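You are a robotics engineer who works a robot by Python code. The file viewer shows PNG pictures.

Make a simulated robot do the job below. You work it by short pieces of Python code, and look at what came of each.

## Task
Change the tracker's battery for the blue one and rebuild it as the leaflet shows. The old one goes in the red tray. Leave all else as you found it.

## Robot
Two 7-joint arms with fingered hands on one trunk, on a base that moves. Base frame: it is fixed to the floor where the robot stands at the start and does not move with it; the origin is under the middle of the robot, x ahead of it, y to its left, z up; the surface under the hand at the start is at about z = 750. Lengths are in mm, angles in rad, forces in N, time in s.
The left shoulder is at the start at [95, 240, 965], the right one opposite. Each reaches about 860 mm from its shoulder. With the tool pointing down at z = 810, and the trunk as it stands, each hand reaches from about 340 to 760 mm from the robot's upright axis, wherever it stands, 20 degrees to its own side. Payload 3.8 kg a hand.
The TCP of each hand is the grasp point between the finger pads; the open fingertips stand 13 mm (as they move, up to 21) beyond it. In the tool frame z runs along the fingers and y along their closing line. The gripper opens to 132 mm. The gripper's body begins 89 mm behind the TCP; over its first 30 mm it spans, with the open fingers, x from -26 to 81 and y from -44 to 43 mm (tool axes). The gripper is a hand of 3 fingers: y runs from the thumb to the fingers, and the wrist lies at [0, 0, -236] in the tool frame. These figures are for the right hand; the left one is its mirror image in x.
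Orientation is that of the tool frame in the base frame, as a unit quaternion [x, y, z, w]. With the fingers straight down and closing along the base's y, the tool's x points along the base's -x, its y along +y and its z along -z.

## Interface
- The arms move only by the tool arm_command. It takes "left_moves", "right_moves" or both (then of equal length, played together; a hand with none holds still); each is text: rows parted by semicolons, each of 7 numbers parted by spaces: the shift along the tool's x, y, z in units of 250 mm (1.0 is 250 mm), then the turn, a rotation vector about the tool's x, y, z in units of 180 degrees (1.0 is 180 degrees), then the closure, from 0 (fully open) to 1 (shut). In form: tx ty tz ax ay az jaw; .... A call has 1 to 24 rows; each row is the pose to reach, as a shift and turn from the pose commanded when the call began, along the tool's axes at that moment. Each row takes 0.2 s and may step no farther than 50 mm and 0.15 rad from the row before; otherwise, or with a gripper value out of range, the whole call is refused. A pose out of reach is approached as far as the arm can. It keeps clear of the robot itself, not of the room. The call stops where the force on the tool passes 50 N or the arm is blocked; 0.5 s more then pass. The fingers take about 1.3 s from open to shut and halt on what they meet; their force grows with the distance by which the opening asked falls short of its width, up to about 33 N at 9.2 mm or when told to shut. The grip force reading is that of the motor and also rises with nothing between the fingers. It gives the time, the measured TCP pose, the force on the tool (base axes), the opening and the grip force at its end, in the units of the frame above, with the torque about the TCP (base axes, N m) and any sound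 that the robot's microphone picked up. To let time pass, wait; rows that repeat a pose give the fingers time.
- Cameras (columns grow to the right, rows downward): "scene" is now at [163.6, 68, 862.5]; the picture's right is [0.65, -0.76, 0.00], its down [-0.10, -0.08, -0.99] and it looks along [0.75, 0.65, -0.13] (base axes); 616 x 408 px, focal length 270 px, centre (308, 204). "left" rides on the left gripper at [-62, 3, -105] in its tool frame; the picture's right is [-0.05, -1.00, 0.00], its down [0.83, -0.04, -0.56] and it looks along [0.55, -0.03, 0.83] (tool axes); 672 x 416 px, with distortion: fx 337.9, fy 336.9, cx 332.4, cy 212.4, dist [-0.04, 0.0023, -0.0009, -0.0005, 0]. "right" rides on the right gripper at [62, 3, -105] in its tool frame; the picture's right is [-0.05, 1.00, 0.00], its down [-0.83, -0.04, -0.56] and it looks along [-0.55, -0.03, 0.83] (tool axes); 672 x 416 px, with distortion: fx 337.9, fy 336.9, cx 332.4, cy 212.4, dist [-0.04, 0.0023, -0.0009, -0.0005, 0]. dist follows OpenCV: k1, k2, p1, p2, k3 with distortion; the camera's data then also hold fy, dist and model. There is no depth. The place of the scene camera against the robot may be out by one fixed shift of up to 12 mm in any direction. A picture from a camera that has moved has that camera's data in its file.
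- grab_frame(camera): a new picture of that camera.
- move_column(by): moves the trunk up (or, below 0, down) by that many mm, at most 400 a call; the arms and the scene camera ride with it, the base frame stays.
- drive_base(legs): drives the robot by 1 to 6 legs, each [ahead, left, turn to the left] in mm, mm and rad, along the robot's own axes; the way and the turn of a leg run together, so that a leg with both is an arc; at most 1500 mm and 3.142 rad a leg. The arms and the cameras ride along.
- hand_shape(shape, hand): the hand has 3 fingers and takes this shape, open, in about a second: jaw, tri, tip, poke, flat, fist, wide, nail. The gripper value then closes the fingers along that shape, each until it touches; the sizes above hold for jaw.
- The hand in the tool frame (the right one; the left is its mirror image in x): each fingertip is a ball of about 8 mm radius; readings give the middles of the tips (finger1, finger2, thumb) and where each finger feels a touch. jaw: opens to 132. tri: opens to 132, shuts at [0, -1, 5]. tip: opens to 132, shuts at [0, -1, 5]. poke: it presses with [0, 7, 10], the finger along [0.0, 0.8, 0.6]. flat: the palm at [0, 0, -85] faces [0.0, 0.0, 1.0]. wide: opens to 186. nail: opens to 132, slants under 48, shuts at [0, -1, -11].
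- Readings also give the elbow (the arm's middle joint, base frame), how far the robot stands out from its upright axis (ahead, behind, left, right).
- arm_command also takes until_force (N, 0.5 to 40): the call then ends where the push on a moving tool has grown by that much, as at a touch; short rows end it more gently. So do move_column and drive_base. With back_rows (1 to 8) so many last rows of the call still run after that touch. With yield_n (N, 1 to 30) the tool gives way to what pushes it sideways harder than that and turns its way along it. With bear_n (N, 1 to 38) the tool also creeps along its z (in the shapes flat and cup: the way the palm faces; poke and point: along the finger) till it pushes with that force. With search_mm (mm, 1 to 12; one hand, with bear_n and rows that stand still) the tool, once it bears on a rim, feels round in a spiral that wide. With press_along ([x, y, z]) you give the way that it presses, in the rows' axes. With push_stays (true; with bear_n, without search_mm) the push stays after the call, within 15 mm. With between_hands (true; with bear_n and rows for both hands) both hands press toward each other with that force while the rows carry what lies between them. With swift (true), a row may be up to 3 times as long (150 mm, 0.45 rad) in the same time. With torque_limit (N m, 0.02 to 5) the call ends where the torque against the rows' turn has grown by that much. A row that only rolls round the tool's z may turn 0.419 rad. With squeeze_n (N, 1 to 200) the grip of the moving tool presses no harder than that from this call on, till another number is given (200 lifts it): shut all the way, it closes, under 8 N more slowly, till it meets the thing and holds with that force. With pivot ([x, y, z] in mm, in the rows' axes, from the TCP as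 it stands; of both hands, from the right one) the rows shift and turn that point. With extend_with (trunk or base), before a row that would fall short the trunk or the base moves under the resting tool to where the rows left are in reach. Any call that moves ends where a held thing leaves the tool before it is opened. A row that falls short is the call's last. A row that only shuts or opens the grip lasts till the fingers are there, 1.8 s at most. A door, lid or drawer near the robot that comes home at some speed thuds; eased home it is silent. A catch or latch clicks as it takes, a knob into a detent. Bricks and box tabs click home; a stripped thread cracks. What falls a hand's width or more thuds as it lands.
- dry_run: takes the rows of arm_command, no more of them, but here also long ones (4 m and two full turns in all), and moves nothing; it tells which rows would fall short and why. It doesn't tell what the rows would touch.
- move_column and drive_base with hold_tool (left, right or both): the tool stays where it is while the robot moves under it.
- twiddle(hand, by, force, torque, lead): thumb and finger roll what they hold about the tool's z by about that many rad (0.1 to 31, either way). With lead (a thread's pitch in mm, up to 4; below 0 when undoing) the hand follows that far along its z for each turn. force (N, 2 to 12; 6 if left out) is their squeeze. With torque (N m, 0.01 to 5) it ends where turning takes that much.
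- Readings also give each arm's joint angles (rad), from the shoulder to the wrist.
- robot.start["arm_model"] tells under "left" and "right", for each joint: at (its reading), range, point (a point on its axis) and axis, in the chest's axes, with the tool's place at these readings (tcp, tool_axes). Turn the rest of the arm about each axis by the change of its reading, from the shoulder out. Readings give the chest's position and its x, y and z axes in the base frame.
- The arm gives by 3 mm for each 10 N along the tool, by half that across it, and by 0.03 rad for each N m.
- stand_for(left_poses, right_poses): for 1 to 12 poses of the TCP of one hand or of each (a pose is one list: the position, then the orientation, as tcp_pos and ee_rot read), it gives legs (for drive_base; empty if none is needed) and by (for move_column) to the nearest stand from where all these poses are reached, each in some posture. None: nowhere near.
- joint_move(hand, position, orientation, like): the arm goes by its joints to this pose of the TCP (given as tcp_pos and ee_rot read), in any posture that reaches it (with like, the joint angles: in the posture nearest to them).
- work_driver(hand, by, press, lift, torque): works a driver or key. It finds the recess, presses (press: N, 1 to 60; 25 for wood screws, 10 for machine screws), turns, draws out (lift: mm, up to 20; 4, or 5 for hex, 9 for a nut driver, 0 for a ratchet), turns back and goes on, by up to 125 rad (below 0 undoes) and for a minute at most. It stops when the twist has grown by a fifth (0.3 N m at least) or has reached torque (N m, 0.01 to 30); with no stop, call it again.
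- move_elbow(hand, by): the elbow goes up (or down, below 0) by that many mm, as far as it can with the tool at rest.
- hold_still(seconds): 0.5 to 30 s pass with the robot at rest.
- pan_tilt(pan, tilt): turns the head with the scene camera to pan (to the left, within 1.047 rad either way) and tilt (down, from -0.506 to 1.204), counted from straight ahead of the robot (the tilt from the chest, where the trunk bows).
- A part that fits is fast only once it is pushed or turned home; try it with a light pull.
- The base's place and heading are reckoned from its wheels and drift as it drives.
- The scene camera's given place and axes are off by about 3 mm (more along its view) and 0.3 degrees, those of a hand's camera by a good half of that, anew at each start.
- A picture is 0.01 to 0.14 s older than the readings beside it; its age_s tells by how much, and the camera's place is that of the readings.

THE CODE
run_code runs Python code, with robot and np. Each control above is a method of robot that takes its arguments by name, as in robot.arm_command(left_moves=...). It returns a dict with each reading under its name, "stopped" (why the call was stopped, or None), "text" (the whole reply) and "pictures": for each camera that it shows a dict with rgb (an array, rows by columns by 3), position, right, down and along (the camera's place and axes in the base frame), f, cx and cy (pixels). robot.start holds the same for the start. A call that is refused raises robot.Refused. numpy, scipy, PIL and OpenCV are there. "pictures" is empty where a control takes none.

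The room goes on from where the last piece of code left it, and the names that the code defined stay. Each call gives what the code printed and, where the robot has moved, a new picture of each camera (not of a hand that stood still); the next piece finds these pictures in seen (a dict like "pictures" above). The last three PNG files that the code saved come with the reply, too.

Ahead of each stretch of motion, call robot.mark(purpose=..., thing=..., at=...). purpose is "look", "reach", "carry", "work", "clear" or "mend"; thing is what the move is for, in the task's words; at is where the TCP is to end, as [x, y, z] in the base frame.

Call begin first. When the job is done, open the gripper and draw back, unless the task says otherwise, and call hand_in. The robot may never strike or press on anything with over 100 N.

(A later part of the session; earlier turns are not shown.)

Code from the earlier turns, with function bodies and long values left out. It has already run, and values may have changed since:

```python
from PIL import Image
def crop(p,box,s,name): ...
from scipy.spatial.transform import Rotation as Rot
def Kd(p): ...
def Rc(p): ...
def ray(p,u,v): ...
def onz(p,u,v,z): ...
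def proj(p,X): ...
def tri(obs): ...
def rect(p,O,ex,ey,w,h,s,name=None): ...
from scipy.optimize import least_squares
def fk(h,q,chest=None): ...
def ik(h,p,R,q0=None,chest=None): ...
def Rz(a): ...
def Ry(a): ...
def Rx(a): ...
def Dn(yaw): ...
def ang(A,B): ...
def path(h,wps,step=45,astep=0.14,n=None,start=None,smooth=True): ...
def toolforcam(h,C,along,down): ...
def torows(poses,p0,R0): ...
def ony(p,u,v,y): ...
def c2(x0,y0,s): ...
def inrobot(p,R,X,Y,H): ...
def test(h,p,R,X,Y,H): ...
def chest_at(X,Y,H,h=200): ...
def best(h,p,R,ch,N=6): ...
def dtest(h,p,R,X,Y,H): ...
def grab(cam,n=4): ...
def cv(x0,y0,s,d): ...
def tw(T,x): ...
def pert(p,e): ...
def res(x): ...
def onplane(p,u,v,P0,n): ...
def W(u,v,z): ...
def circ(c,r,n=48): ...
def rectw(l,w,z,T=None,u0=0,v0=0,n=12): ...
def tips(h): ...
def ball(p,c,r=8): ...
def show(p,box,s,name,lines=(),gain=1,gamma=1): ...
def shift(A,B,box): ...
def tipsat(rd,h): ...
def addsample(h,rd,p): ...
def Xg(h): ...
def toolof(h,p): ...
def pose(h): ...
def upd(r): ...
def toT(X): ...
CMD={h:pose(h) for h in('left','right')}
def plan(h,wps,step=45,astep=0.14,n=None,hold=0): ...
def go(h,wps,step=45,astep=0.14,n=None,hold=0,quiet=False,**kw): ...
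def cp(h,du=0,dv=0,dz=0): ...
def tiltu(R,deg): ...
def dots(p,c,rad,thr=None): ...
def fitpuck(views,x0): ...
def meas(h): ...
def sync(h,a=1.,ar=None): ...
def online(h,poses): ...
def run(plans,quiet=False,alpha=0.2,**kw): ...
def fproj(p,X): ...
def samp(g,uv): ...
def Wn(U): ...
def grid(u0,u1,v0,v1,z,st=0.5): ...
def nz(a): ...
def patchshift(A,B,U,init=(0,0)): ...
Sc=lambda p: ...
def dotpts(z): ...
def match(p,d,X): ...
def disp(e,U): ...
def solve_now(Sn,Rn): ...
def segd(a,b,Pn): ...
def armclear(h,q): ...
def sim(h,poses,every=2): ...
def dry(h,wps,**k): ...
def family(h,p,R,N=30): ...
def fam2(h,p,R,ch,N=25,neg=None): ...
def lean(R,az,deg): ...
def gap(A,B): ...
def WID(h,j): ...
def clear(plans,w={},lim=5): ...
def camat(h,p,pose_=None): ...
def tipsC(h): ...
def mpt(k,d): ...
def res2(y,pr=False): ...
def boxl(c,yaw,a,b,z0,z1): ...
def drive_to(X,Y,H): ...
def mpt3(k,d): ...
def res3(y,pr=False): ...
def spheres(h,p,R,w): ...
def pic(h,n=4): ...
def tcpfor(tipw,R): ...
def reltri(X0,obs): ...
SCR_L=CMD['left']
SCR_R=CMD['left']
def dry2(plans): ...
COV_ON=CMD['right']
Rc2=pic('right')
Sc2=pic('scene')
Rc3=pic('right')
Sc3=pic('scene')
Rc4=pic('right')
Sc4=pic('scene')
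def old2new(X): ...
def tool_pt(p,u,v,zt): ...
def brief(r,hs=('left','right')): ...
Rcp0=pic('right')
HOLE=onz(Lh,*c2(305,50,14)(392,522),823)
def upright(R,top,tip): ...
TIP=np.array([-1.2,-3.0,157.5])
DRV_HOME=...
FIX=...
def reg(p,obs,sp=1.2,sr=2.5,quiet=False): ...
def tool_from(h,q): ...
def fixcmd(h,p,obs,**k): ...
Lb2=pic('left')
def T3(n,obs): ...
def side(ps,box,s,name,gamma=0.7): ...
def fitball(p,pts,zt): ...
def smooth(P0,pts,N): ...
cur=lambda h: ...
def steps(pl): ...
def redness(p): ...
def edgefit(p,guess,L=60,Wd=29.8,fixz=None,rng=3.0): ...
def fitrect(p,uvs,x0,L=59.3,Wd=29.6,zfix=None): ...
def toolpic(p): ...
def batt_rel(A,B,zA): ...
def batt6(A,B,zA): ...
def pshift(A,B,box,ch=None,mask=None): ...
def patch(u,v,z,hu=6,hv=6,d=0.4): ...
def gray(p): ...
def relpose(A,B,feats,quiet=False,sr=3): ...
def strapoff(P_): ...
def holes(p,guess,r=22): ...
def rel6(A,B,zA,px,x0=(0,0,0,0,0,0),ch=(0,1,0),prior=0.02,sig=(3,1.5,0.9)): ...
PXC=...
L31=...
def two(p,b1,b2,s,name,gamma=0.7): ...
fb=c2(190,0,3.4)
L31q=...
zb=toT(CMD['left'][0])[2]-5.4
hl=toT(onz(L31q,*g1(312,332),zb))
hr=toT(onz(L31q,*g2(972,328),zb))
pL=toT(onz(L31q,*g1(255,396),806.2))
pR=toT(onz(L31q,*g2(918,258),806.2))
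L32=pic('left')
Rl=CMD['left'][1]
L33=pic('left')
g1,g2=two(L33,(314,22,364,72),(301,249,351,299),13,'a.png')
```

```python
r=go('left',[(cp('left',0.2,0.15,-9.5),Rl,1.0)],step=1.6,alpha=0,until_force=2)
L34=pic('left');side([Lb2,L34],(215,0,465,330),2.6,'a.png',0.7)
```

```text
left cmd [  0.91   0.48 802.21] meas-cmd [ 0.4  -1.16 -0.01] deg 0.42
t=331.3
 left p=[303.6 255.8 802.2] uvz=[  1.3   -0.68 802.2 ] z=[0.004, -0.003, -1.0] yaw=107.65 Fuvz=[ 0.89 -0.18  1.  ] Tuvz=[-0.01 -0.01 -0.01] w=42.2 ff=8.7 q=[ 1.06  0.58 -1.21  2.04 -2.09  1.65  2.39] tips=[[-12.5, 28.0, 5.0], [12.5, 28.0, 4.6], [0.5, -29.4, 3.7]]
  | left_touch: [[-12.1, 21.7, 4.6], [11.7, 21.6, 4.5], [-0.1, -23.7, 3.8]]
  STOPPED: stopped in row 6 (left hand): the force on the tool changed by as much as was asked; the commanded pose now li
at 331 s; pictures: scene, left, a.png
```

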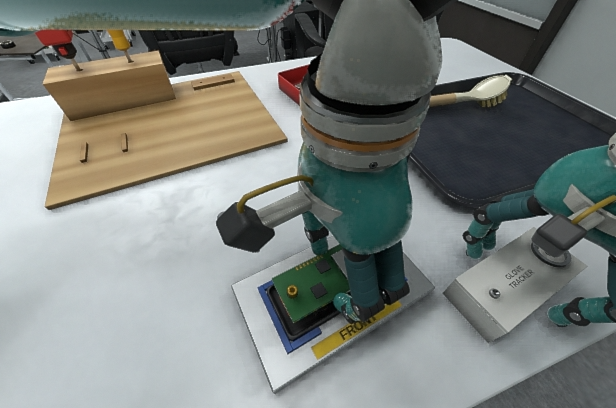

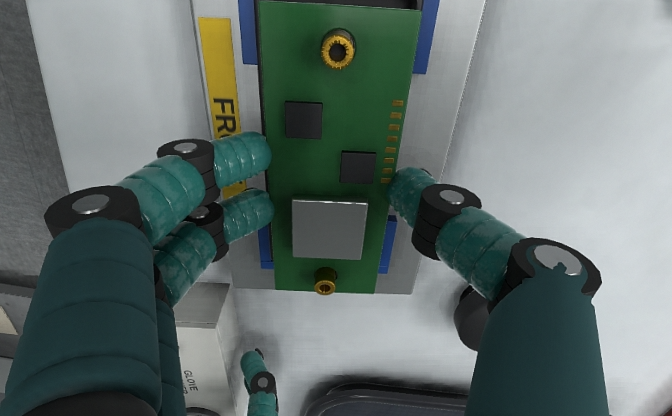

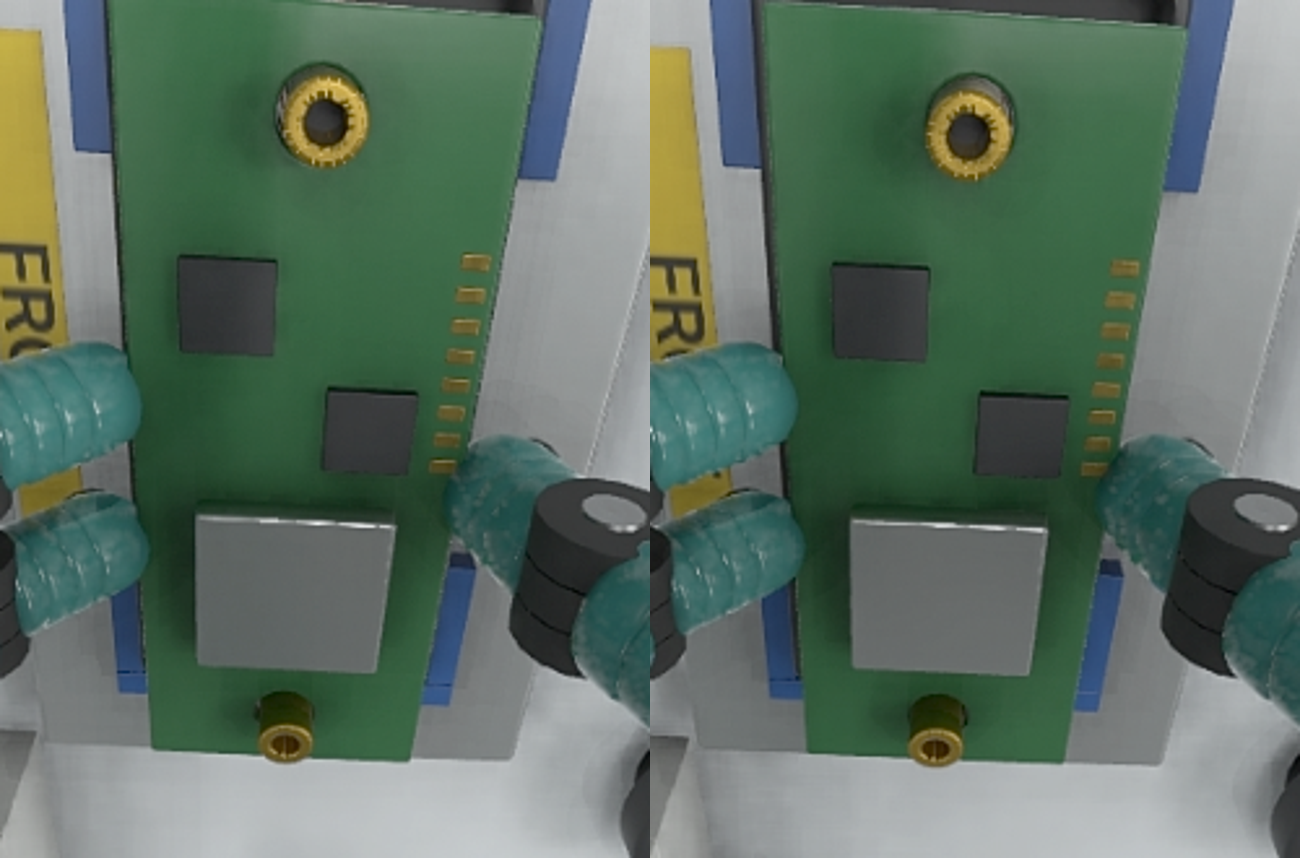

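```python
CL=[(-50,-52,762.8,4,4),(-50,-41,762.8,4,4),(-37,-35,769.1,3,2.5),(-37,35,769.1,4,3),(71,-35,769.1,3,3),(71,35,769.1,3,3),(94,54,762.8,5,5),(94,-54,762.8,5,5)]
fb=c2(215,0,2.6)
A=reg(Lb2,{'poL':fb(325,121),'poR':fb(285,742),'blFR':fb(119,692),'blBR':fb(447,706),'lbBL':fb(41,32),'plBR':fb(514,760)})
B=relpose(A,L34,CL)
for nm,P_ in(('before',A),('now',B)):
    out=[]
    for k in('poL','poR'):
        if nm=='before': uv=proj(A,W(*FIX[k]))[0]
        else:
            d,e,_=patchshift(A,B,patch(*FIX[k],3.2,3.2,0.25));uv=proj(B,W(*FIX[k]))[0]+d
        out.append(toT(onz(P_,*uv,806.2)))
    print(nm,np.round(out,2))
print(DRV_HOME,HOLE,TIP,toT(SCR_L[0]),toT(SCR_R[0]))
```

```text
reg [-0.43  1.5   1.57 -0.3   0.89 -4.11] cam shift uvz [ 2.14 -0.32 -0.47] max px 1.23
(-50, -52, 762.8) [1.5  2.01] 0.013
(-50, -41, 762.8) [0.81 1.99] 0.01
(-37, -35, 769.1) [0.82 1.63] 0.004
(-37, 35, 769.1) [-0.61  1.51] 0.004
(71, -35, 769.1) [ 0.71 -0.2 ] 0.009
(71, 35, 769.1) [-0.05  0.35] 0.008
(94, 54, 762.8) [0.09 0.32] 0.009
(94, -54, 762.8) [0.55 0.33] 0.181
reg [ 0.15  0.05 -0.9   1.69 -1.46 -0.29] cam shift uvz [-0.46  0.12  0.78] max px 0.39
before [[-46.2  -0.4 806.2]
 [ 46.2  -0.4 806.2]]
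now [[-46.6   -0.49 806.2 ]
 [ 45.82  -0.33 806.2 ]]
(array([763.34, 606.28, 920.28]), array([[ 0.25, -0.97, -0.02],
       [-0.97, -0.25, -0.01],
       [ 0.01,  0.03, -1.  ]])) [762.18 605.88 823.  ] [ -1.2  -3.  157.5] [-45.46  -0.28 975.55] [ 44.96  -1.67 975.29]
at 331 s; pictures: none, as the robot has not moved
```

```python
Rl=CMD['left'][1];Rr=CMD['right'][1];pr0=CMD['right'][0]+Rr@[0.8,0.8,-0.4]
robot.mark(purpose='reach',thing='cover (left hand lets go of the board)',at=pr0.tolist())
pl={'left':[(CMD['left'][0],Rl,0.57),(CMD['left'][0],Rl,0.57),(cp('left',0,0,6),Rl,0.55),(cp('left',0,0,20),Rl,0.53)],'right':[(pr0,Rr,0.47),(pr0,Rr,1.),(pr0,Rr,1.),(pr0,Rr,1.)]}
r=run(pl,squeeze_n=12,alpha=0)
R35=pic('right');L35=pic('left');print(rel6(Rcp0,R35,-6.6,PXC,ch=(.33,.33,.33)))
show(L35,(190,0,480,310),3,'a.png',gamma=0.7)
Rl=CMD['left'][1];DRV_PRE=np.array([761,605,1015.])
plf=smooth(cur('left'),[(cp('left',0,8,32),Rl,0.52),(np.array([480,400,950.]),Dn(105),0.5),(np.array([690,560,1022.]),Dn(104.5),0.47),(DRV_PRE,Dn(104.5),0.47)],22)
Rr=CMD['right'][1];COVH=W(0.1,0,850)
pr=[(cp('right',0,0,z),Rr,1.) for z in (1,4,10)]
pr+=smooth(pr[-1],[(cp('right',0,0,60),Rr,1.),(W(140,-70,858),COV_ON[1],1.),(W(15,-6,858),COV_ON[1],1.),(COVH,COV_ON[1],1.)],19)
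pl={'left':plf,'right':pr};steps(pl);ok,g=clear(pl,{'right':70});sim('left',plf,4);print(dry2(pl))
```

```text
left cmd [  0.91   0.48 822.21] meas-cmd [ 1.66 -1.44  0.32] deg 0.48
right cmd [170.08 -89.61 777.79] meas-cmd [ 0.56 -0.96  0.29] deg 0.54
t=333.3
 left p=[303.7 254.5 822.5] uvz=[  2.57  -0.96 822.52] z=[0.004, -0.005, -1.0] yaw=107.60 Fuvz=[-0.56 -0.77 -0.1 ] Tuvz=[0.01 0.02 0.02] w=61.8 ff=0.0 q=[ 1.08  0.59 -1.18  2.06 -2.05  1.68  2.41] tips=[[-11.3, 38.2, 4.2], [11.8, 39.5, 4.9], [0.0, -40.0, 3.7]]
 right p=[269.7  67.1 778.1] uvz=[170.64 -90.57 778.08] z=[-0.01, -0.001, -1.0] yaw=-72.17 Fuvz=[ 0.14 -0.88 -0.1 ] Tuvz=[-0.02  0.02  0.01] w=53.2 ff=12.1 q=[ 1.3   0.88 -1.55  1.93  1.25 -1.2   0.57] tips=[[12.2, 35.1, 5.5], [-12.0, 35.6, 5.1], [0.0, -35.0, 4.1]]
  | right_touch: [[12.1, 29.4, 4.6], [-11.8, 28.9, 4.7], [0.1, -29.3, 3.5]]
(array([-0.11,  0.35, -1.17,  0.17, -0.56, -0.  ]), np.float64(0.009))
left 22 max step 38 mm 0.007 rad
right 22 max step 18 mm 0.000 rad
gaps [65, 64, 65, 81, 105, 135, 167, 200, 223, 243, 264, 287, 310, 334, 359, 381, 403, 420, 434, 445, 452, 455]
0 [  1.   1. 826.] e0.0 [ 1.09  0.59 -1.18  2.06 -2.04  1.69  2.41] elbow [ 433.  526. 1039.] leaflet 139
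4 [-18.  54. 876.] e0.0 [ 1.12  0.76 -1.05  2.14 -1.89  1.73  2.32] elbow [ 452.  569. 1075.] leaflet 131
8 [-70. 183. 937.] e0.0 [ 1.09  1.14 -0.85  2.1  -1.68  1.69  1.91] elbow [ 449.  677. 1140.] leaflet 144
12 [-121.  320.  981.] e0.0 [ 1.07  1.36 -0.76  1.79 -1.57  1.69  1.42] elbow [ 428.  730. 1183.] leaflet 175
16 [-170.  458. 1021.] e0.0 [ 1.2   1.34 -0.78  1.22 -1.63  1.77  0.9 ] elbow [ 438.  712. 1201.] leaflet 188
20 [-191.  538. 1015.] e0.0 [ 1.41  1.14 -0.89  0.57 -1.78  1.73  0.48] elbow [ 464.  641. 1209.] leaflet 200
21 [-192.  541. 1015.] e0.0 [ 1.43  1.12 -0.9   0.51 -1.79  1.73  0.45] elbow [ 466.  633. 1211.] leaflet 202
['every row is in reach']
True
at 333 s; pictures: scene, right, left, a.png
```

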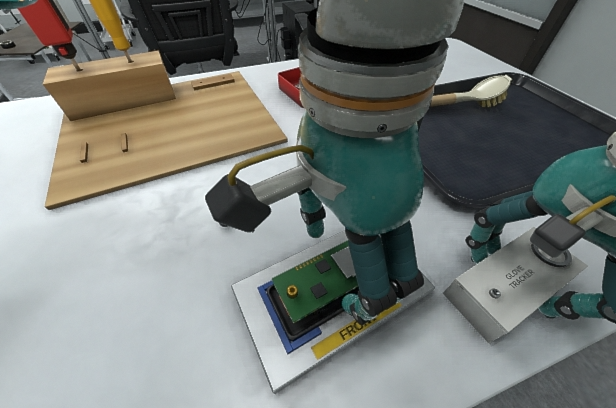

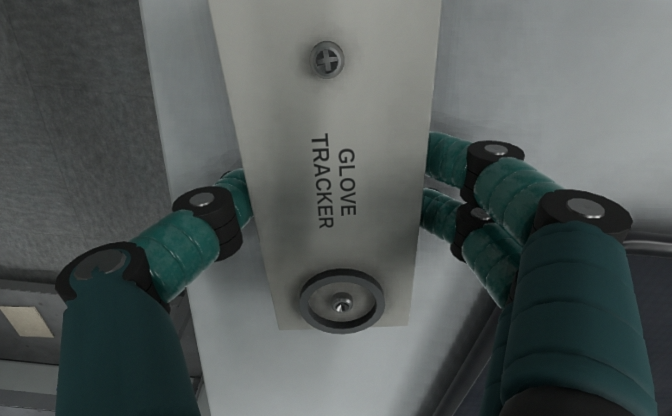

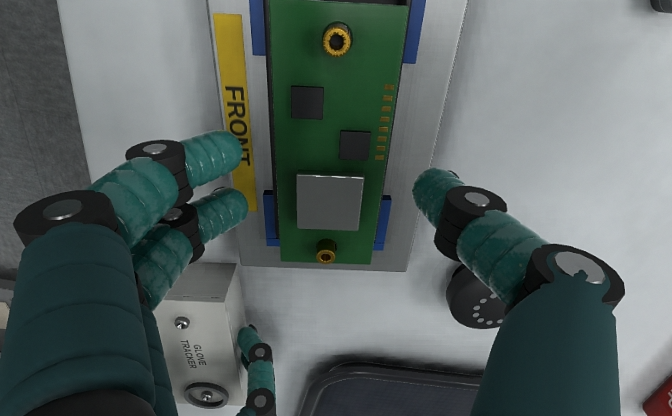

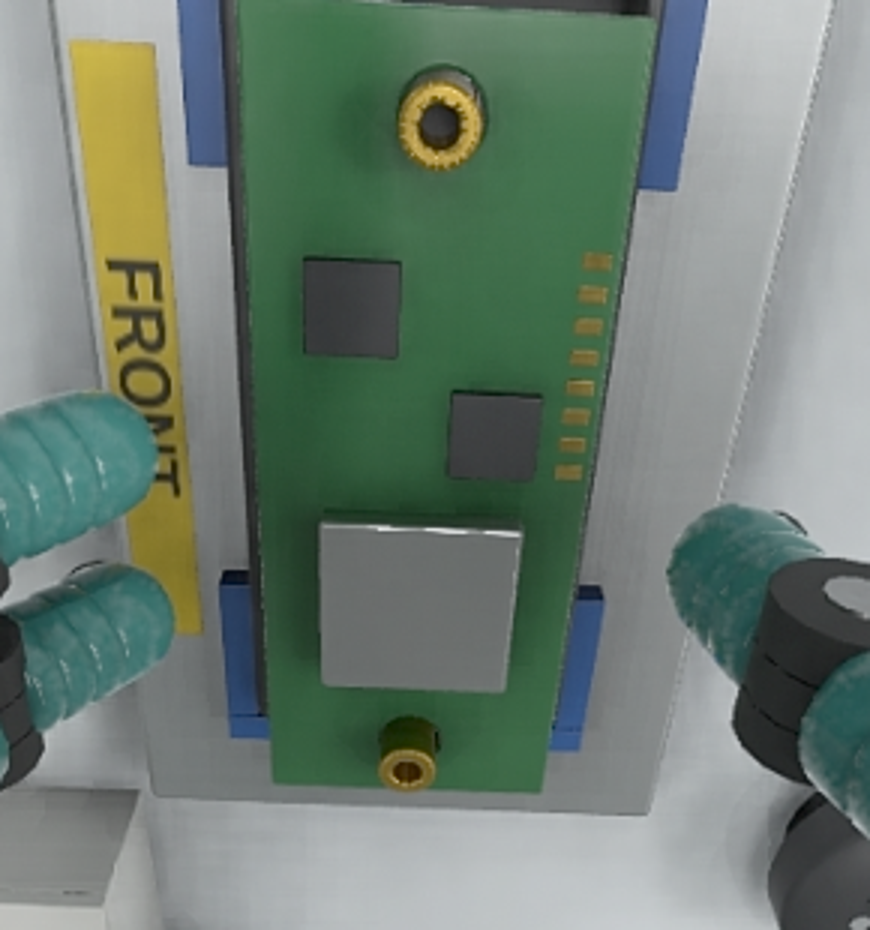

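```python
if ok:
    robot.mark(purpose='carry',thing='cover (left hand on its way to the driver)',at=W(0.1,0,802).tolist())
    r=run(pl,alpha=0)
    R36=pic('right');S36=pic('scene');L36=pic('left');print(rel6(Rcp0,R36,-6.6,PXC,ch=(.33,.33,.33)))
    side([Rc4,R36],(130,0,530,360),1.7,'a.png',0.7);side([Sc4,S36],(225,200,445,395),3,'b.png',0.7)
```

```text
left cmd [-191.51  541.5  1015.  ] meas-cmd [-1.32  0.1  -1.64] deg 0.36
right cmd [  0.1  -0.  850. ] meas-cmd [ 0.38 -0.53  1.4 ] deg 0.45
t=338.1
 left p=[ 760.7  606.3 1013.4] uvz=[-192.83  541.6  1013.36] z=[0.005, 0.001, -1.0] yaw=104.65 Fuvz=[-0.61  0.72  0.1 ] Tuvz=[-0.01 -0.02  0.04] w=68.3 ff=0.1 q=[ 1.41  1.13 -0.87  0.53 -1.8   1.73  0.45] tips=[[-11.6, 40.8, 5.1], [12.6, 42.4, 4.5], [0.0, -44.3, 4.5]]
 right p=[303.5 256.7 851.4] uvz=[  0.48  -0.53 851.4 ] z=[-0.008, -0.001, -1.0] yaw=-72.22 Fuvz=[ 0.6  -0.09 -0.7 ] Tuvz=[-0.01 -0.02 -0.01] w=53.2 ff=11.9 q=[ 1.52  0.42 -1.47  1.88  1.37 -1.4   0.97] tips=[[12.2, 35.1, 5.5], [-12.0, 35.6, 5.1], [0.0, -35.0, 4.1]]
  | right_touch: [[11.5, 29.7, 5.4], [-12.5, 28.8, 5.3], [-0.4, -29.4, 4.5]]
(array([ 0.1 ,  0.4 , -1.58,  1.7 , -0.07,  0.06]), np.float64(0.163))
at 338 s; pictures: scene, right, left, a.png, b.png
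```

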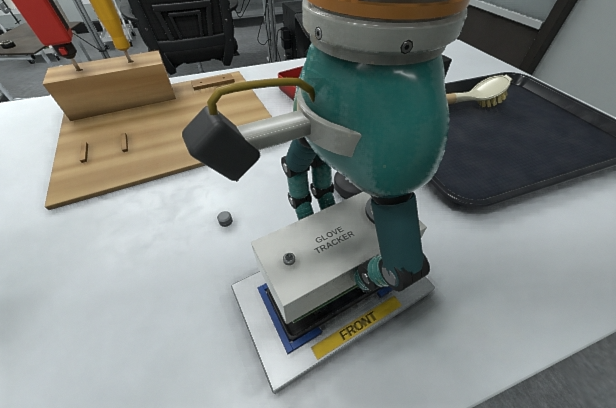

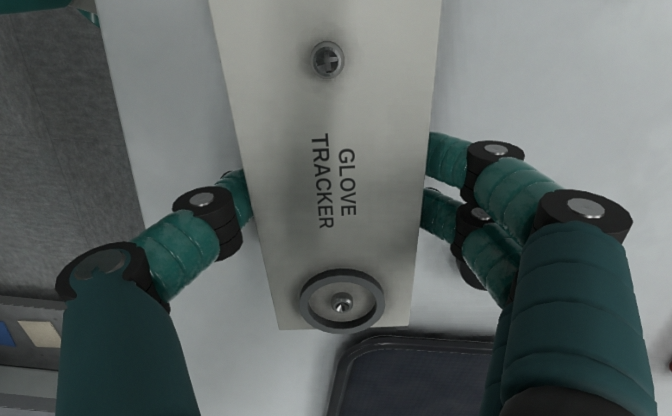

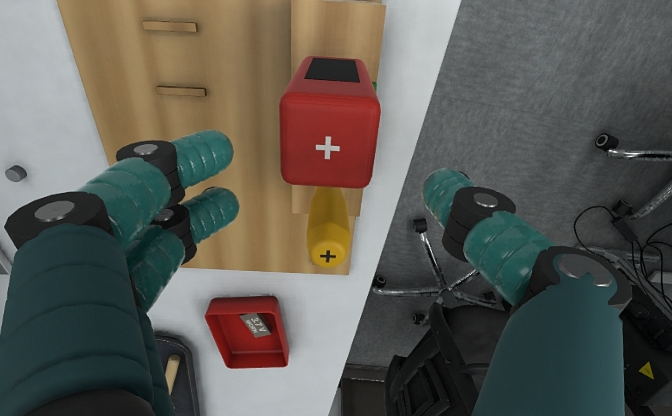

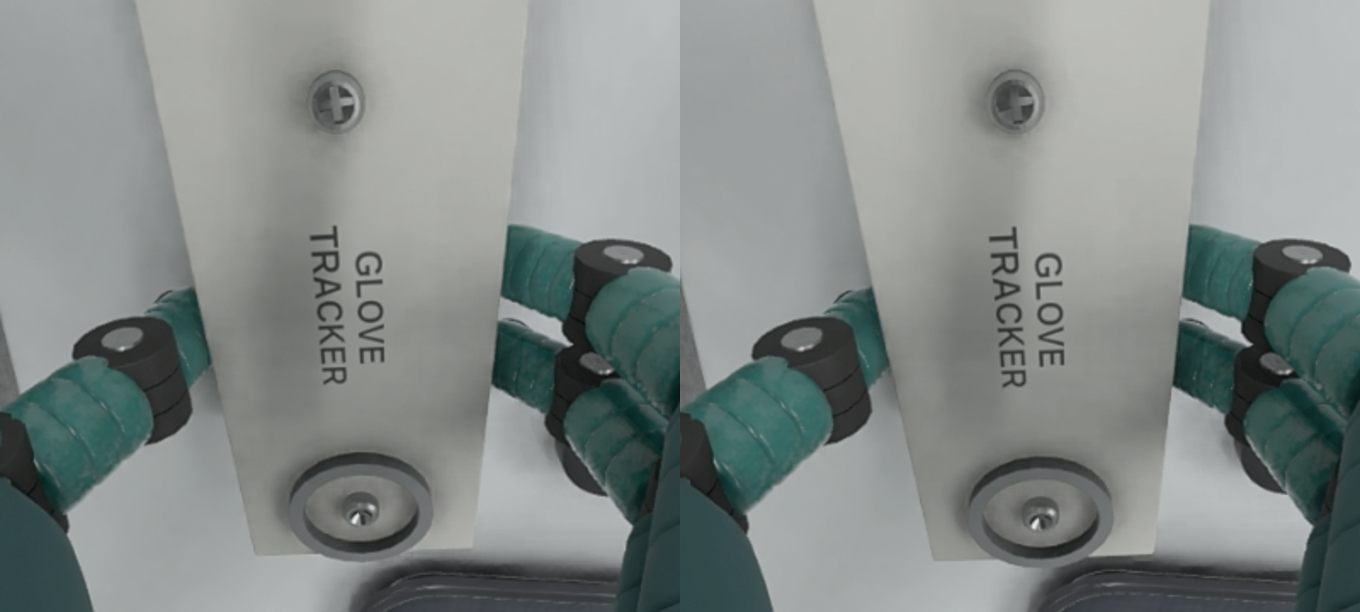

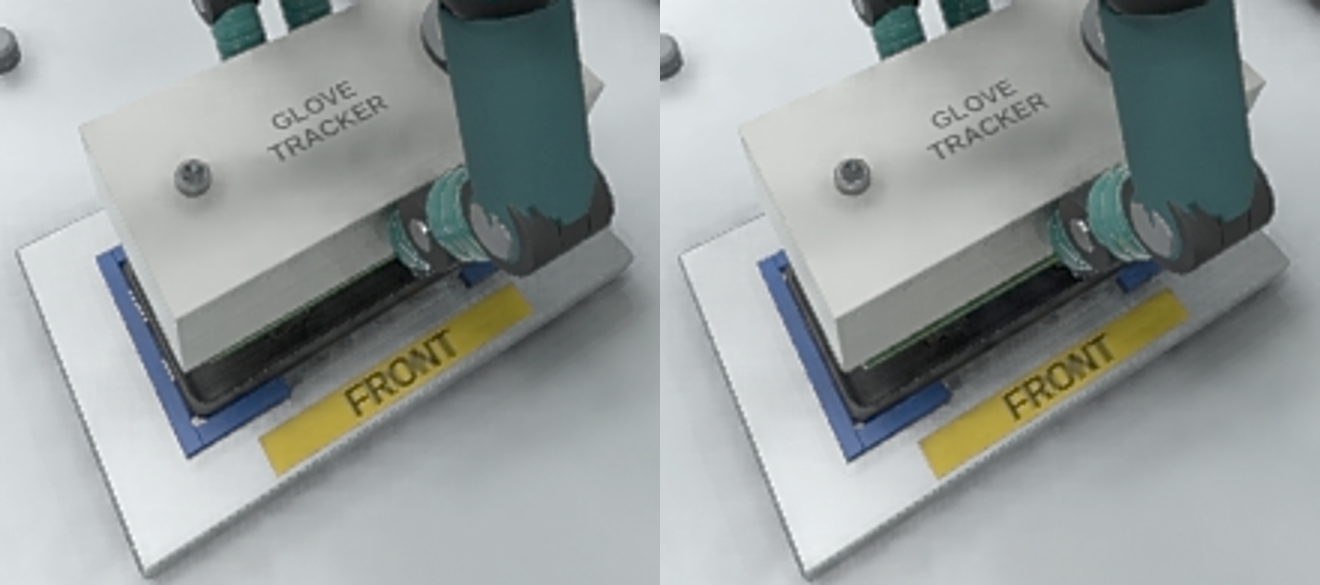

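```python
Rr=CMD['right'][1]
r=go('right',[(W(0.1,0,830),Rr,1.),(W(0.1,0,812.5),Rr,1.)],step=5,alpha=0,until_force=3)
R37=pic('right');S37=pic('scene');print(rel6(Rcp0,R37,-6.6,PXC,ch=(.33,.33,.33)),rel6(Rcp0,Rc3,-6.6,PXC,ch=(.33,.33,.33)))
side([Rc3,R37],(150,0,490,360),2,'a.png',0.7);side([Sc3,S37],(235,225,425,375),3.6,'b.png',0.7)
```

```text
right cmd [  0.1  -0.  812.5] meas-cmd [-0.58 -1.5   0.28] deg 0.51
t=340.0
 right p=[302.3 257.3 812.8] uvz=[ -0.48  -1.5  812.78] z=[-0.009, -0.002, -1.0] yaw=-72.22 Fuvz=[-0.76 -0.07 -0.2 ] Tuvz=[ 0.04 -0.   -0.02] w=53.2 ff=11.9 q=[ 1.46  0.39 -1.52  1.84  1.3  -1.36  0.96] tips=[[12.2, 35.1, 5.5], [-12.0, 35.6, 5.1], [0.0, -35.0, 4.1]]
  | right_touch: [[12.5, 29.2, 5.0], [-12.8, 29.4, 4.7], [0.0, -28.9, 4.2]]
(array([-0.06,  0.41, -1.28,  0.26, -0.49,  0.04]), np.float64(0.029)) (array([0.1 , 0.16, 0.06, 0.25, 0.03, 0.01]), np.float64(0.02))
at 340 s; pictures: scene, right, a.png, b.png
```

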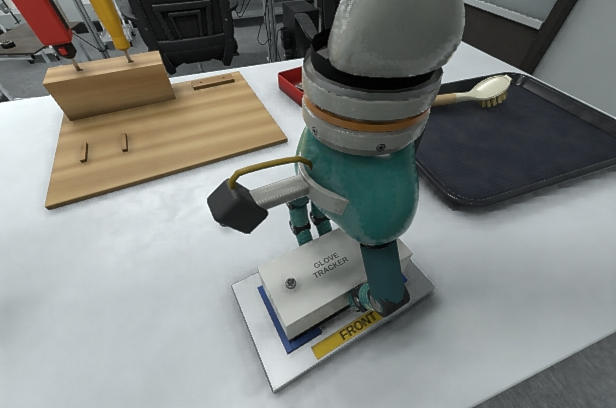

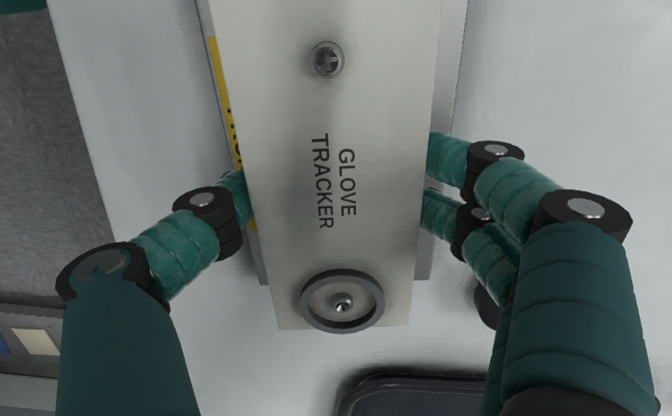

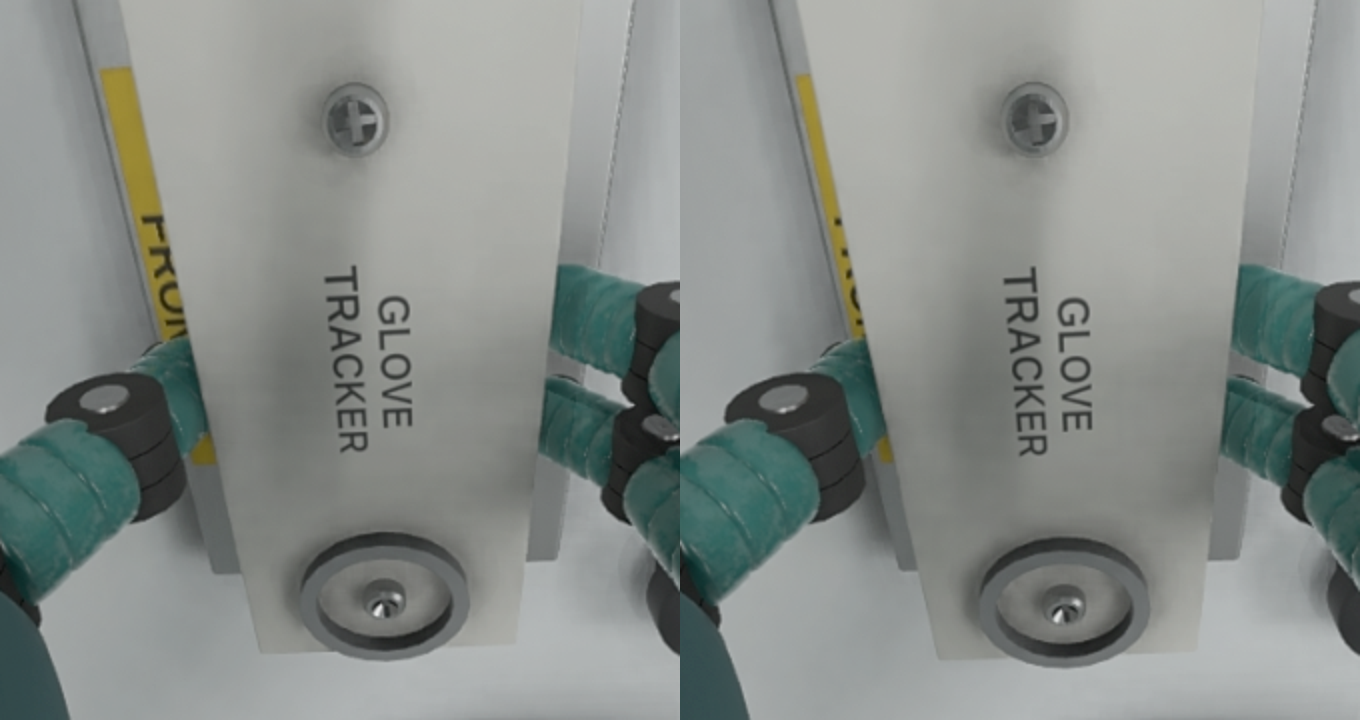

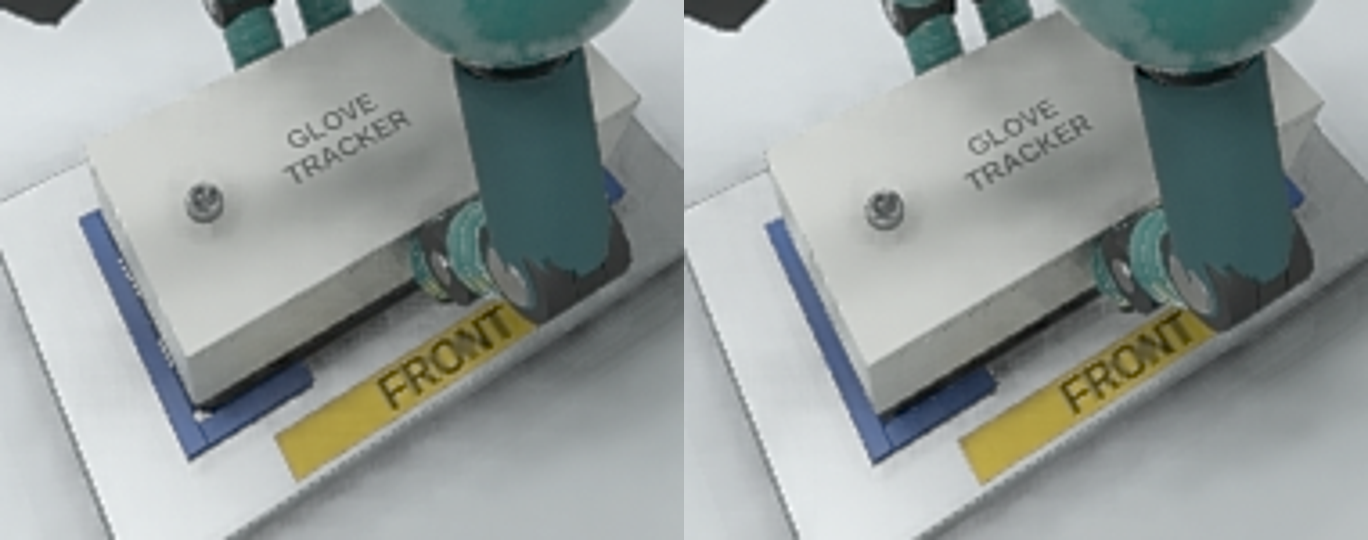

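```python
def maskpatch(A,B,px,z,init=(0,0)):
    U=np.array([toT(onz(A,u,v,z)) for u,v in px]);d,e,uv=patchshift(A,B,U,init);return U.mean(0),d,e
def grid(x0,y0,x1,y1,m=None,d=0.5):
    g=np.array([(u,v) for u in np.arange(x0,x1,d) for v in np.arange(y0,y1,d)]);return g if m is None else g[m(g[:,0],g[:,1])]
f3=c2(150,0,2)
Ar=reg(Rc3,{'lbFL':f3(100,70),'plFR':f3(213,574),'plBR':f3(558,560),'lbFR':f3(193,465)})
RP=[grid(192,26,205,46),grid(247,275,261,293),grid(422,268,437,286),grid(452,20,470,60),grid(184,0,198,20)]
SP=[grid(252,278,264,292),grid(282,342,296,357),grid(306,340,326,362),grid(228,276,242,292),grid(266,382,284,398)]
def coveroff(Rn,Sn):
    obs={}
    for px in RP:
        U,d,e=maskpatch(Ar,Rn,px,762.8);obs[tuple(U)]=proj(Rn,W(*U))[0]+d
    q=reg(Rn,obs,sp=3,sr=2,quiet=True)
    res=[]
    for P_,Q in((Rc3,Ar),(Rn,q)):
        x,e=rel6(Rcp0,P_,-6.6,PXC,ch=(.33,.33,.33),sig=(1.5,.9));t,R=tool_from('right',Q);c=np.array([0,0,-6.6])
        res.append(np.array([toT(t+R@(Rot.from_rotvec(np.radians(x[3:])).apply(np.array(k)-c)+c+x[:3])) for k in((46.2,0,-6.6),(-46.2,0,-6.6))]))
    dR_=res[1]-res[0];print('right cam: L,R vs Rc3',dR_.round(2).tolist(),'hand',toT(tool_from('right',q)[0])-toT(tool_from('right',Ar)[0]))
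    for nm,Sr_,zc in(('Sc2',Sc2,809.6),('Sc3',Sc3,816.6)):
        obs={}
        for px,z in zip(SP,(769.1,769.1,762.8,762.8,762.8)):
            U,d,e=maskpatch(Sr_,Sn,px,z);obs[tuple(U)]=proj(Sn,W(*U))[0]+d
        qs=reg(Sn,obs,sp=2,sr=3,quiet=True)
        zn=816.6+dR_[:,2].mean();out=[]
        for f in((-65,-29,4,4),(-65,29,4,4),(-3,0,16,8),(65,-29,3,3)):
            U=patch(f[0],f[1],zc,f[2],f[3]);a=nz(samp(gray(Sr_),fproj(Sr_,Wn(U))));gb=gray(qs)
            s=least_squares(lambda d:nz(samp(gb,fproj(qs,Wn(U+[d[0],d[1],zn-zc]))))-a,dR_.mean(0)[:2]);out.append((s.x.round(2).tolist(),round(np.mean(s.fun**2),2)))
        print('scene vs',nm,out)
coveroff(R37,S37)
```

```text
reg [-0.18 -0.92  0.01  0.56  0.55  0.73] cam shift uvz [-0.77 -0.13 -0.52] max px 0.73
right cam: L,R vs Rc3 [[-2.5, -1.34, 4.35], [-2.5, -0.74, 5.19]] hand [-2.66 -1.31  3.43]
scene vs Sc2 [([-1.67, -1.38], np.float64(0.06)), ([-2.43, -6.31], np.float64(0.82)), ([-1.69, -1.46], np.float64(0.05)), ([-1.77, 0.79], np.float64(0.25))]
scene vs Sc3 [([-1.14, -1.44], np.float64(0.06)), ([-0.79, -0.19], np.float64(0.09)), ([-1.59, -1.43], np.float64(0.05)), ([-1.54, -1.03], np.float64(0.02))]
at 340 s; pictures: none, as the robot has not moved
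```

```python
Rr=Rz(-0.2)@CMD['right'][1]
r=go('right',[(cp('right',1.5,1.2,-1),Rr,1.),(cp('right',1.5,1.2,-4.5),Rr,1.)],step=1.6,alpha=0,until_force=2)
R38=pic('right');S38=pic('scene');coveroff(R38,S38)
side([Rc3,R38],(150,0,490,360),2,'a.png',0.7);side([Sc3,S38],(235,225,425,375),3.6,'b.png',0.7)
```

```text
right cmd [  1.6   1.2 808. ] meas-cmd [1.59 0.34 1.23] deg 0.57
t=341.1
 right p=[306.3 254.7 809.2] uvz=[  3.19   1.54 809.23] z=[-0.009, -0.001, -1.0] yaw=-72.17 Fuvz=[ 0.41  0.29 -1.  ] Tuvz=[-0.05  0.03 -0.02] w=53.2 ff=12.3 q=[ 1.46  0.39 -1.53  1.82  1.29 -1.35  0.94] tips=[[12.2, 35.1, 5.5], [-12.0, 35.6, 5.1], [0.0, -35.0, 4.1]]
  | right_touch: [[12.1, 28.9, 5.0], [-12.3, 29.3, 4.6], [0.4, -28.3, 3.9]]
right cam: L,R vs Rc3 [[-0.59, 1.49, 1.19], [-0.59, 1.55, 1.94]] hand [-0.67  1.26  0.09]
scene vs Sc2 [([1.16, 0.88], np.float64(0.06)), ([1.33, 2.41], np.float64(2.07)), ([1.01, 0.79], np.float64(0.05)), ([0.91, 3.35], np.float64(0.29))]
scene vs Sc3 [([1.66, 0.79], np.float64(0.05)), ([1.27, -0.51], np.float64(0.17)), ([1.13, 0.87], np.float64(0.04)), ([0.93, 1.45], np.float64(0.02))]
at 341 s; pictures: scene, right, a.png, b.png
```

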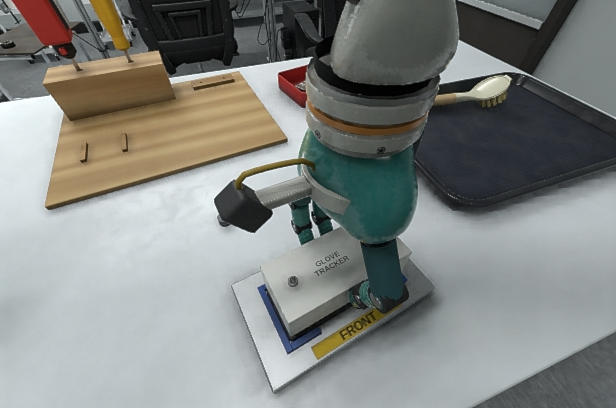

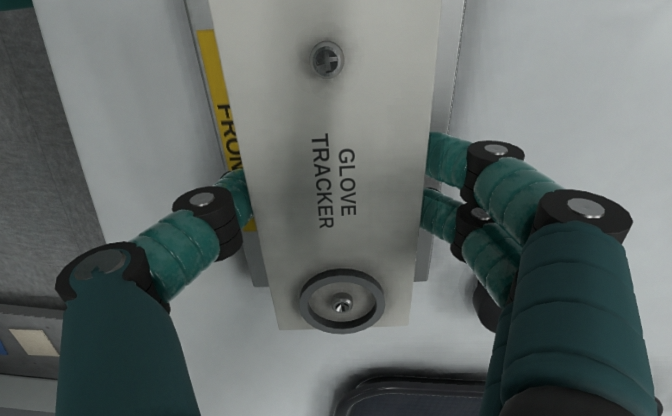

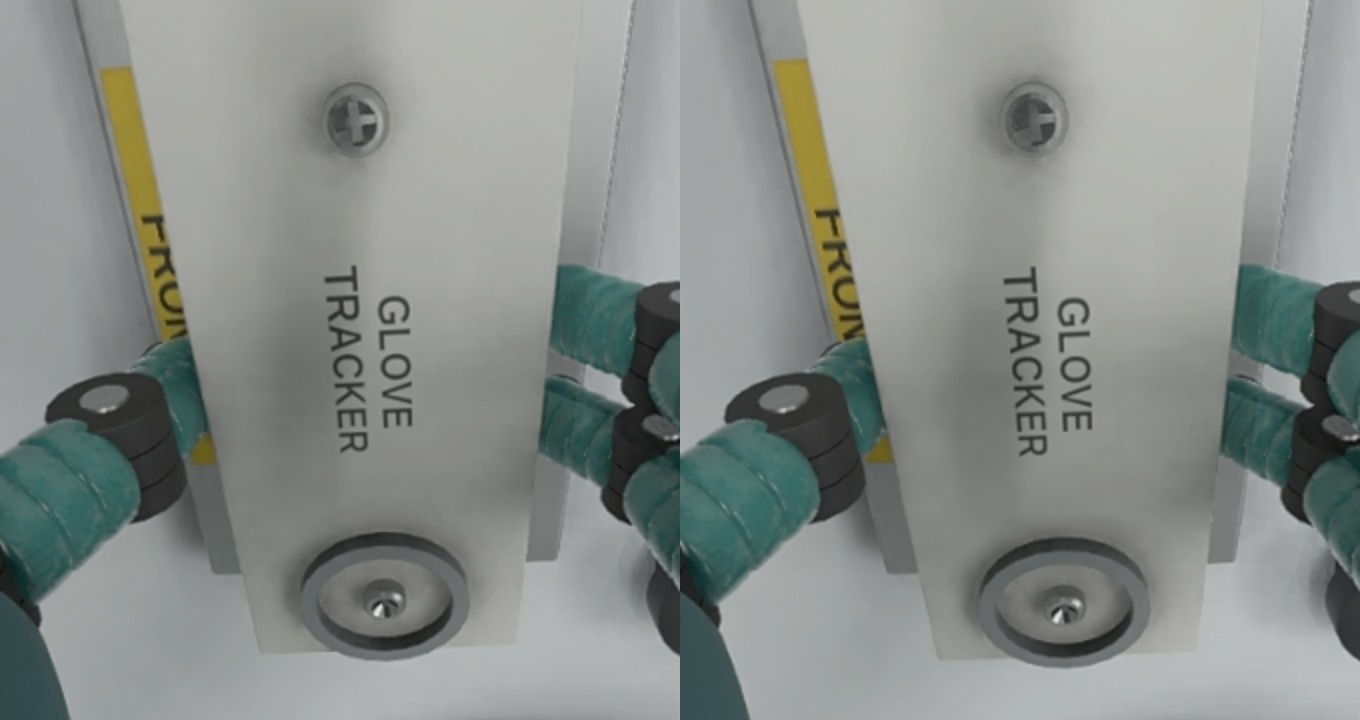

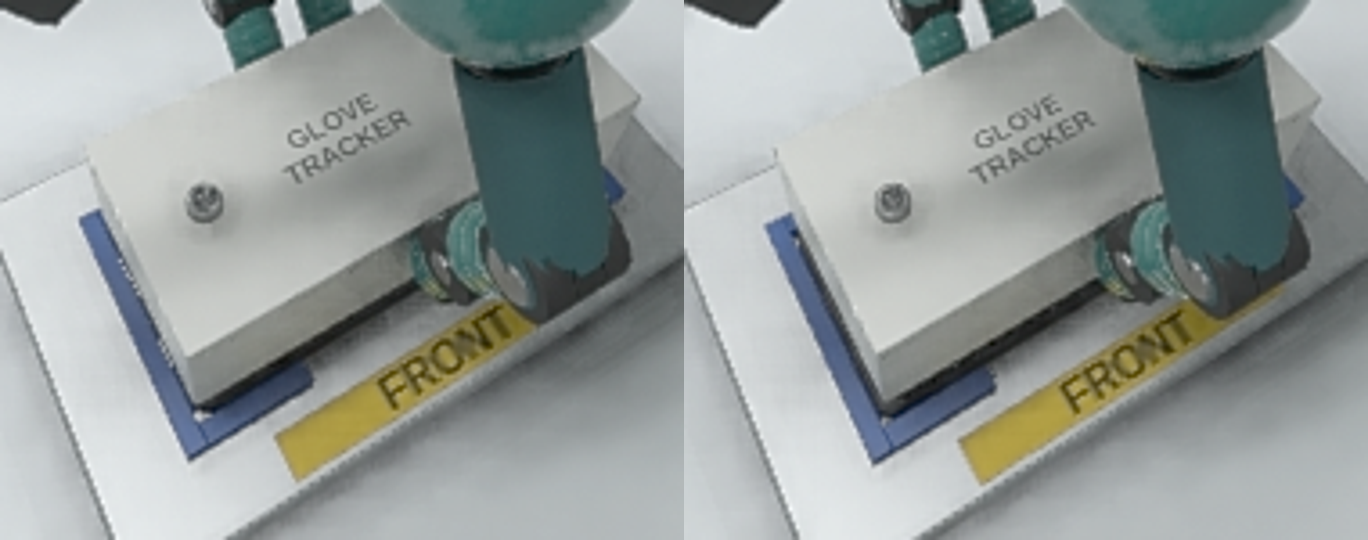

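```python
Rr=CMD['right'][1]
r=go('right',[(cp('right',-1.4,-1.3,-0.5),Rr,1.),(cp('right',-1.4,-1.3,-2.8),Rr,1.)],step=1.2,alpha=0,until_force=2)
R39=pic('right');S39=pic('scene',8);coveroff(R39,S39)
side([Rc2,R39],(150,0,490,360),2,'a.png',0.7);side([Sc2,S39],(250,255,340,365),7,'b.png',0.7)
```

```text
right cmd [  0.2  -0.1 805.2] meas-cmd [ 0.65 -0.88  1.59] deg 0.53
t=342.3
 right p=[303.2 256.2 806.8] uvz=[  0.85  -0.98 806.79] z=[-0.009, -0.001, -1.0] yaw=-72.22 Fuvz=[ 1.75 -1.09  0.1 ] Tuvz=[-0.02 -0.02 -0.02] w=53.2 ff=11.3 q=[ 1.45  0.38 -1.53  1.82  1.29 -1.35  0.95] tips=[[12.2, 35.1, 5.5], [-12.0, 35.6, 5.1], [0.0, -35.0, 4.1]]
  | right_touch: [[11.5, 28.9, 5.3], [-11.5, 28.8, 4.8], [0.0, -29.4, 4.3]]
right cam: L,R vs Rc3 [[2.0, 0.1, -2.29], [1.99, -1.44, -2.15]] hand [ 1.65 -0.92 -3.37]
scene vs Sc2 [([-0.67, -0.19], np.float64(0.04)), ([11.28, 0.51], np.float64(0.74)), ([-0.54, -0.21], np.float64(0.03)), ([6.53, -0.45], np.float64(0.12))]
scene vs Sc3 [([-0.15, -0.34], np.float64(0.05)), ([-1.44, 3.49], np.float64(0.17)), ([-0.46, -0.2], np.float64(0.03)), ([0.25, 0.14], np.float64(0.03))]
at 342 s; pictures: scene, a.png, b.png
```

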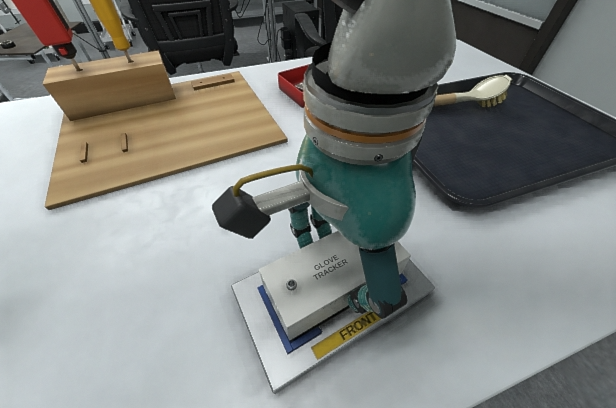

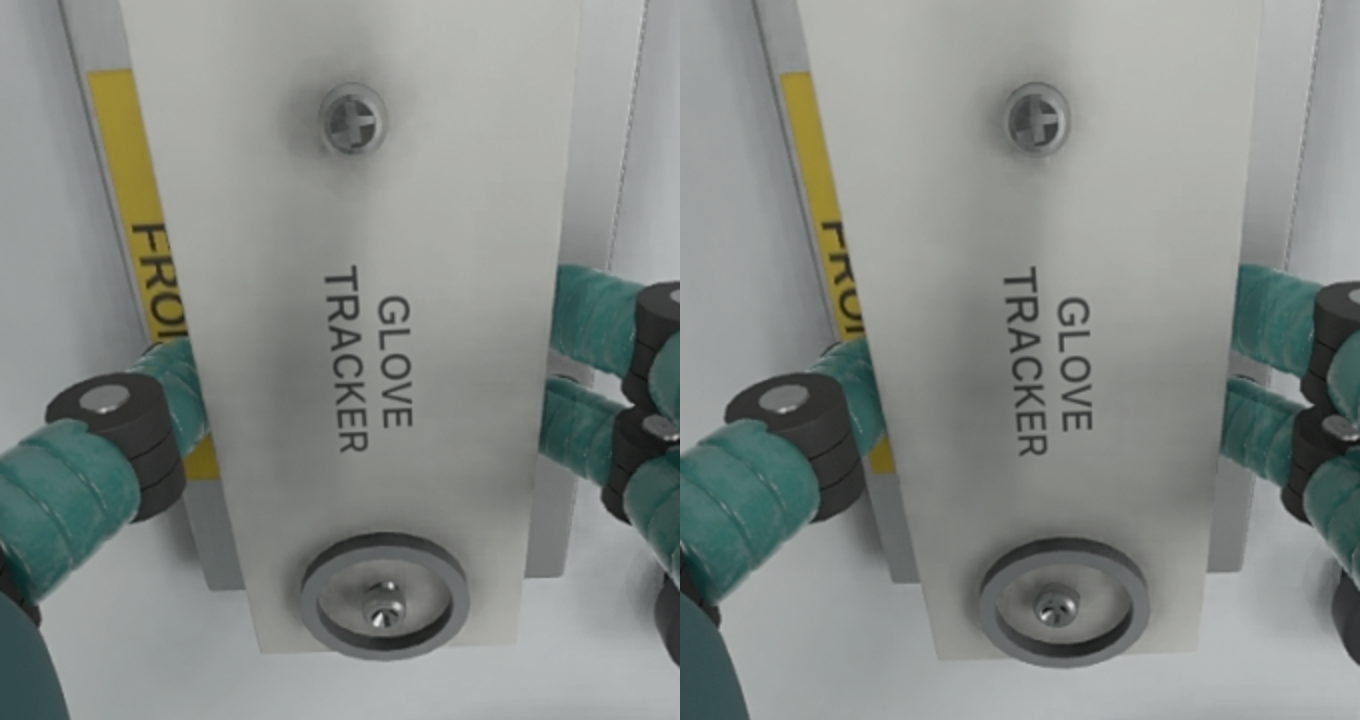

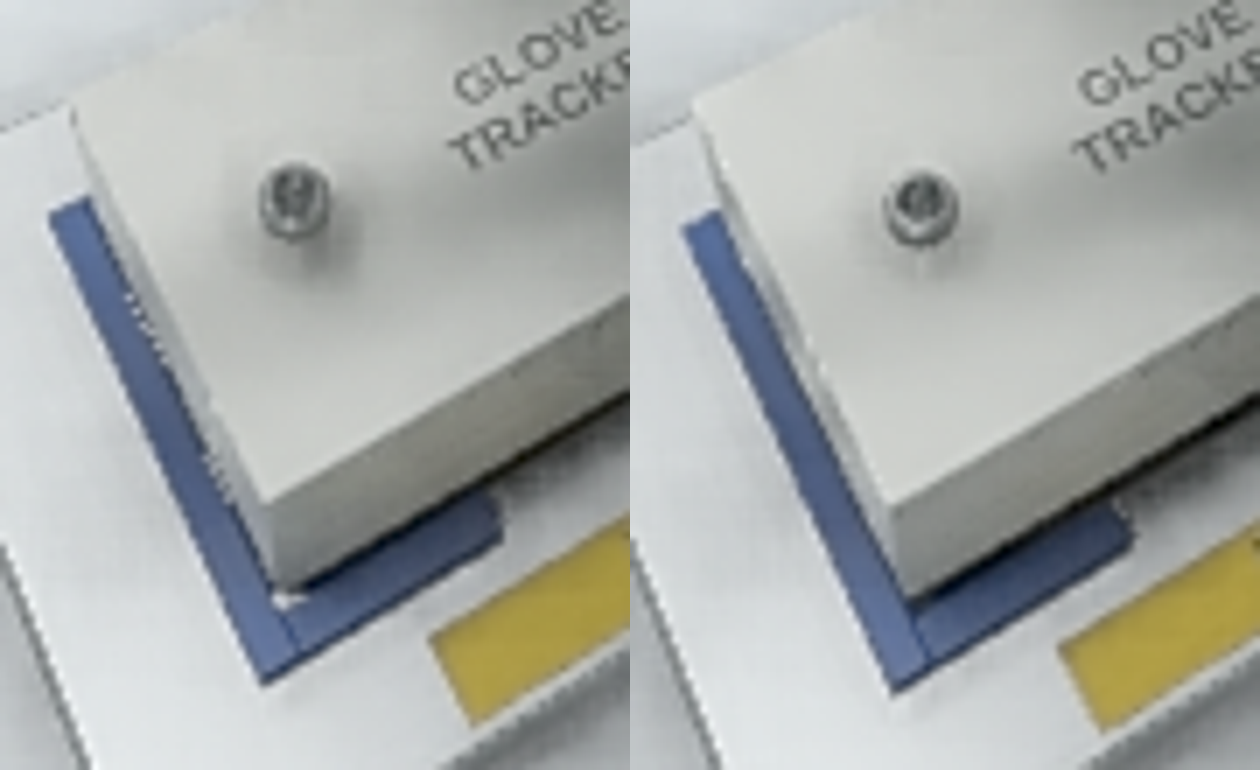

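```python
def strip(ps,box,s,name,gamma=0.8):
    ims=[Image.fromarray(np.clip(255*(p['rgb']/255.)**gamma,0,255).astype(np.uint8)).crop(box) for p in ps]
    ims=[im.resize((int(im.width*s),int(im.height*s)),Image.BICUBIC) for im in ims];w,h=ims[0].size
    o=Image.new('RGB',(w*len(ims),h));[o.paste(im,(i*w,0)) for i,im in enumerate(ims)];o.save(name)
strip([Rc2,Rc3,R37,R38,R39],(322,280,362,325),7,'a.png');strip([Rc2,Rc3,R37,R38,R39],(305,35,350,85),6.2,'b.png')
```

```text
at 342 s; pictures: a.png, b.png
```

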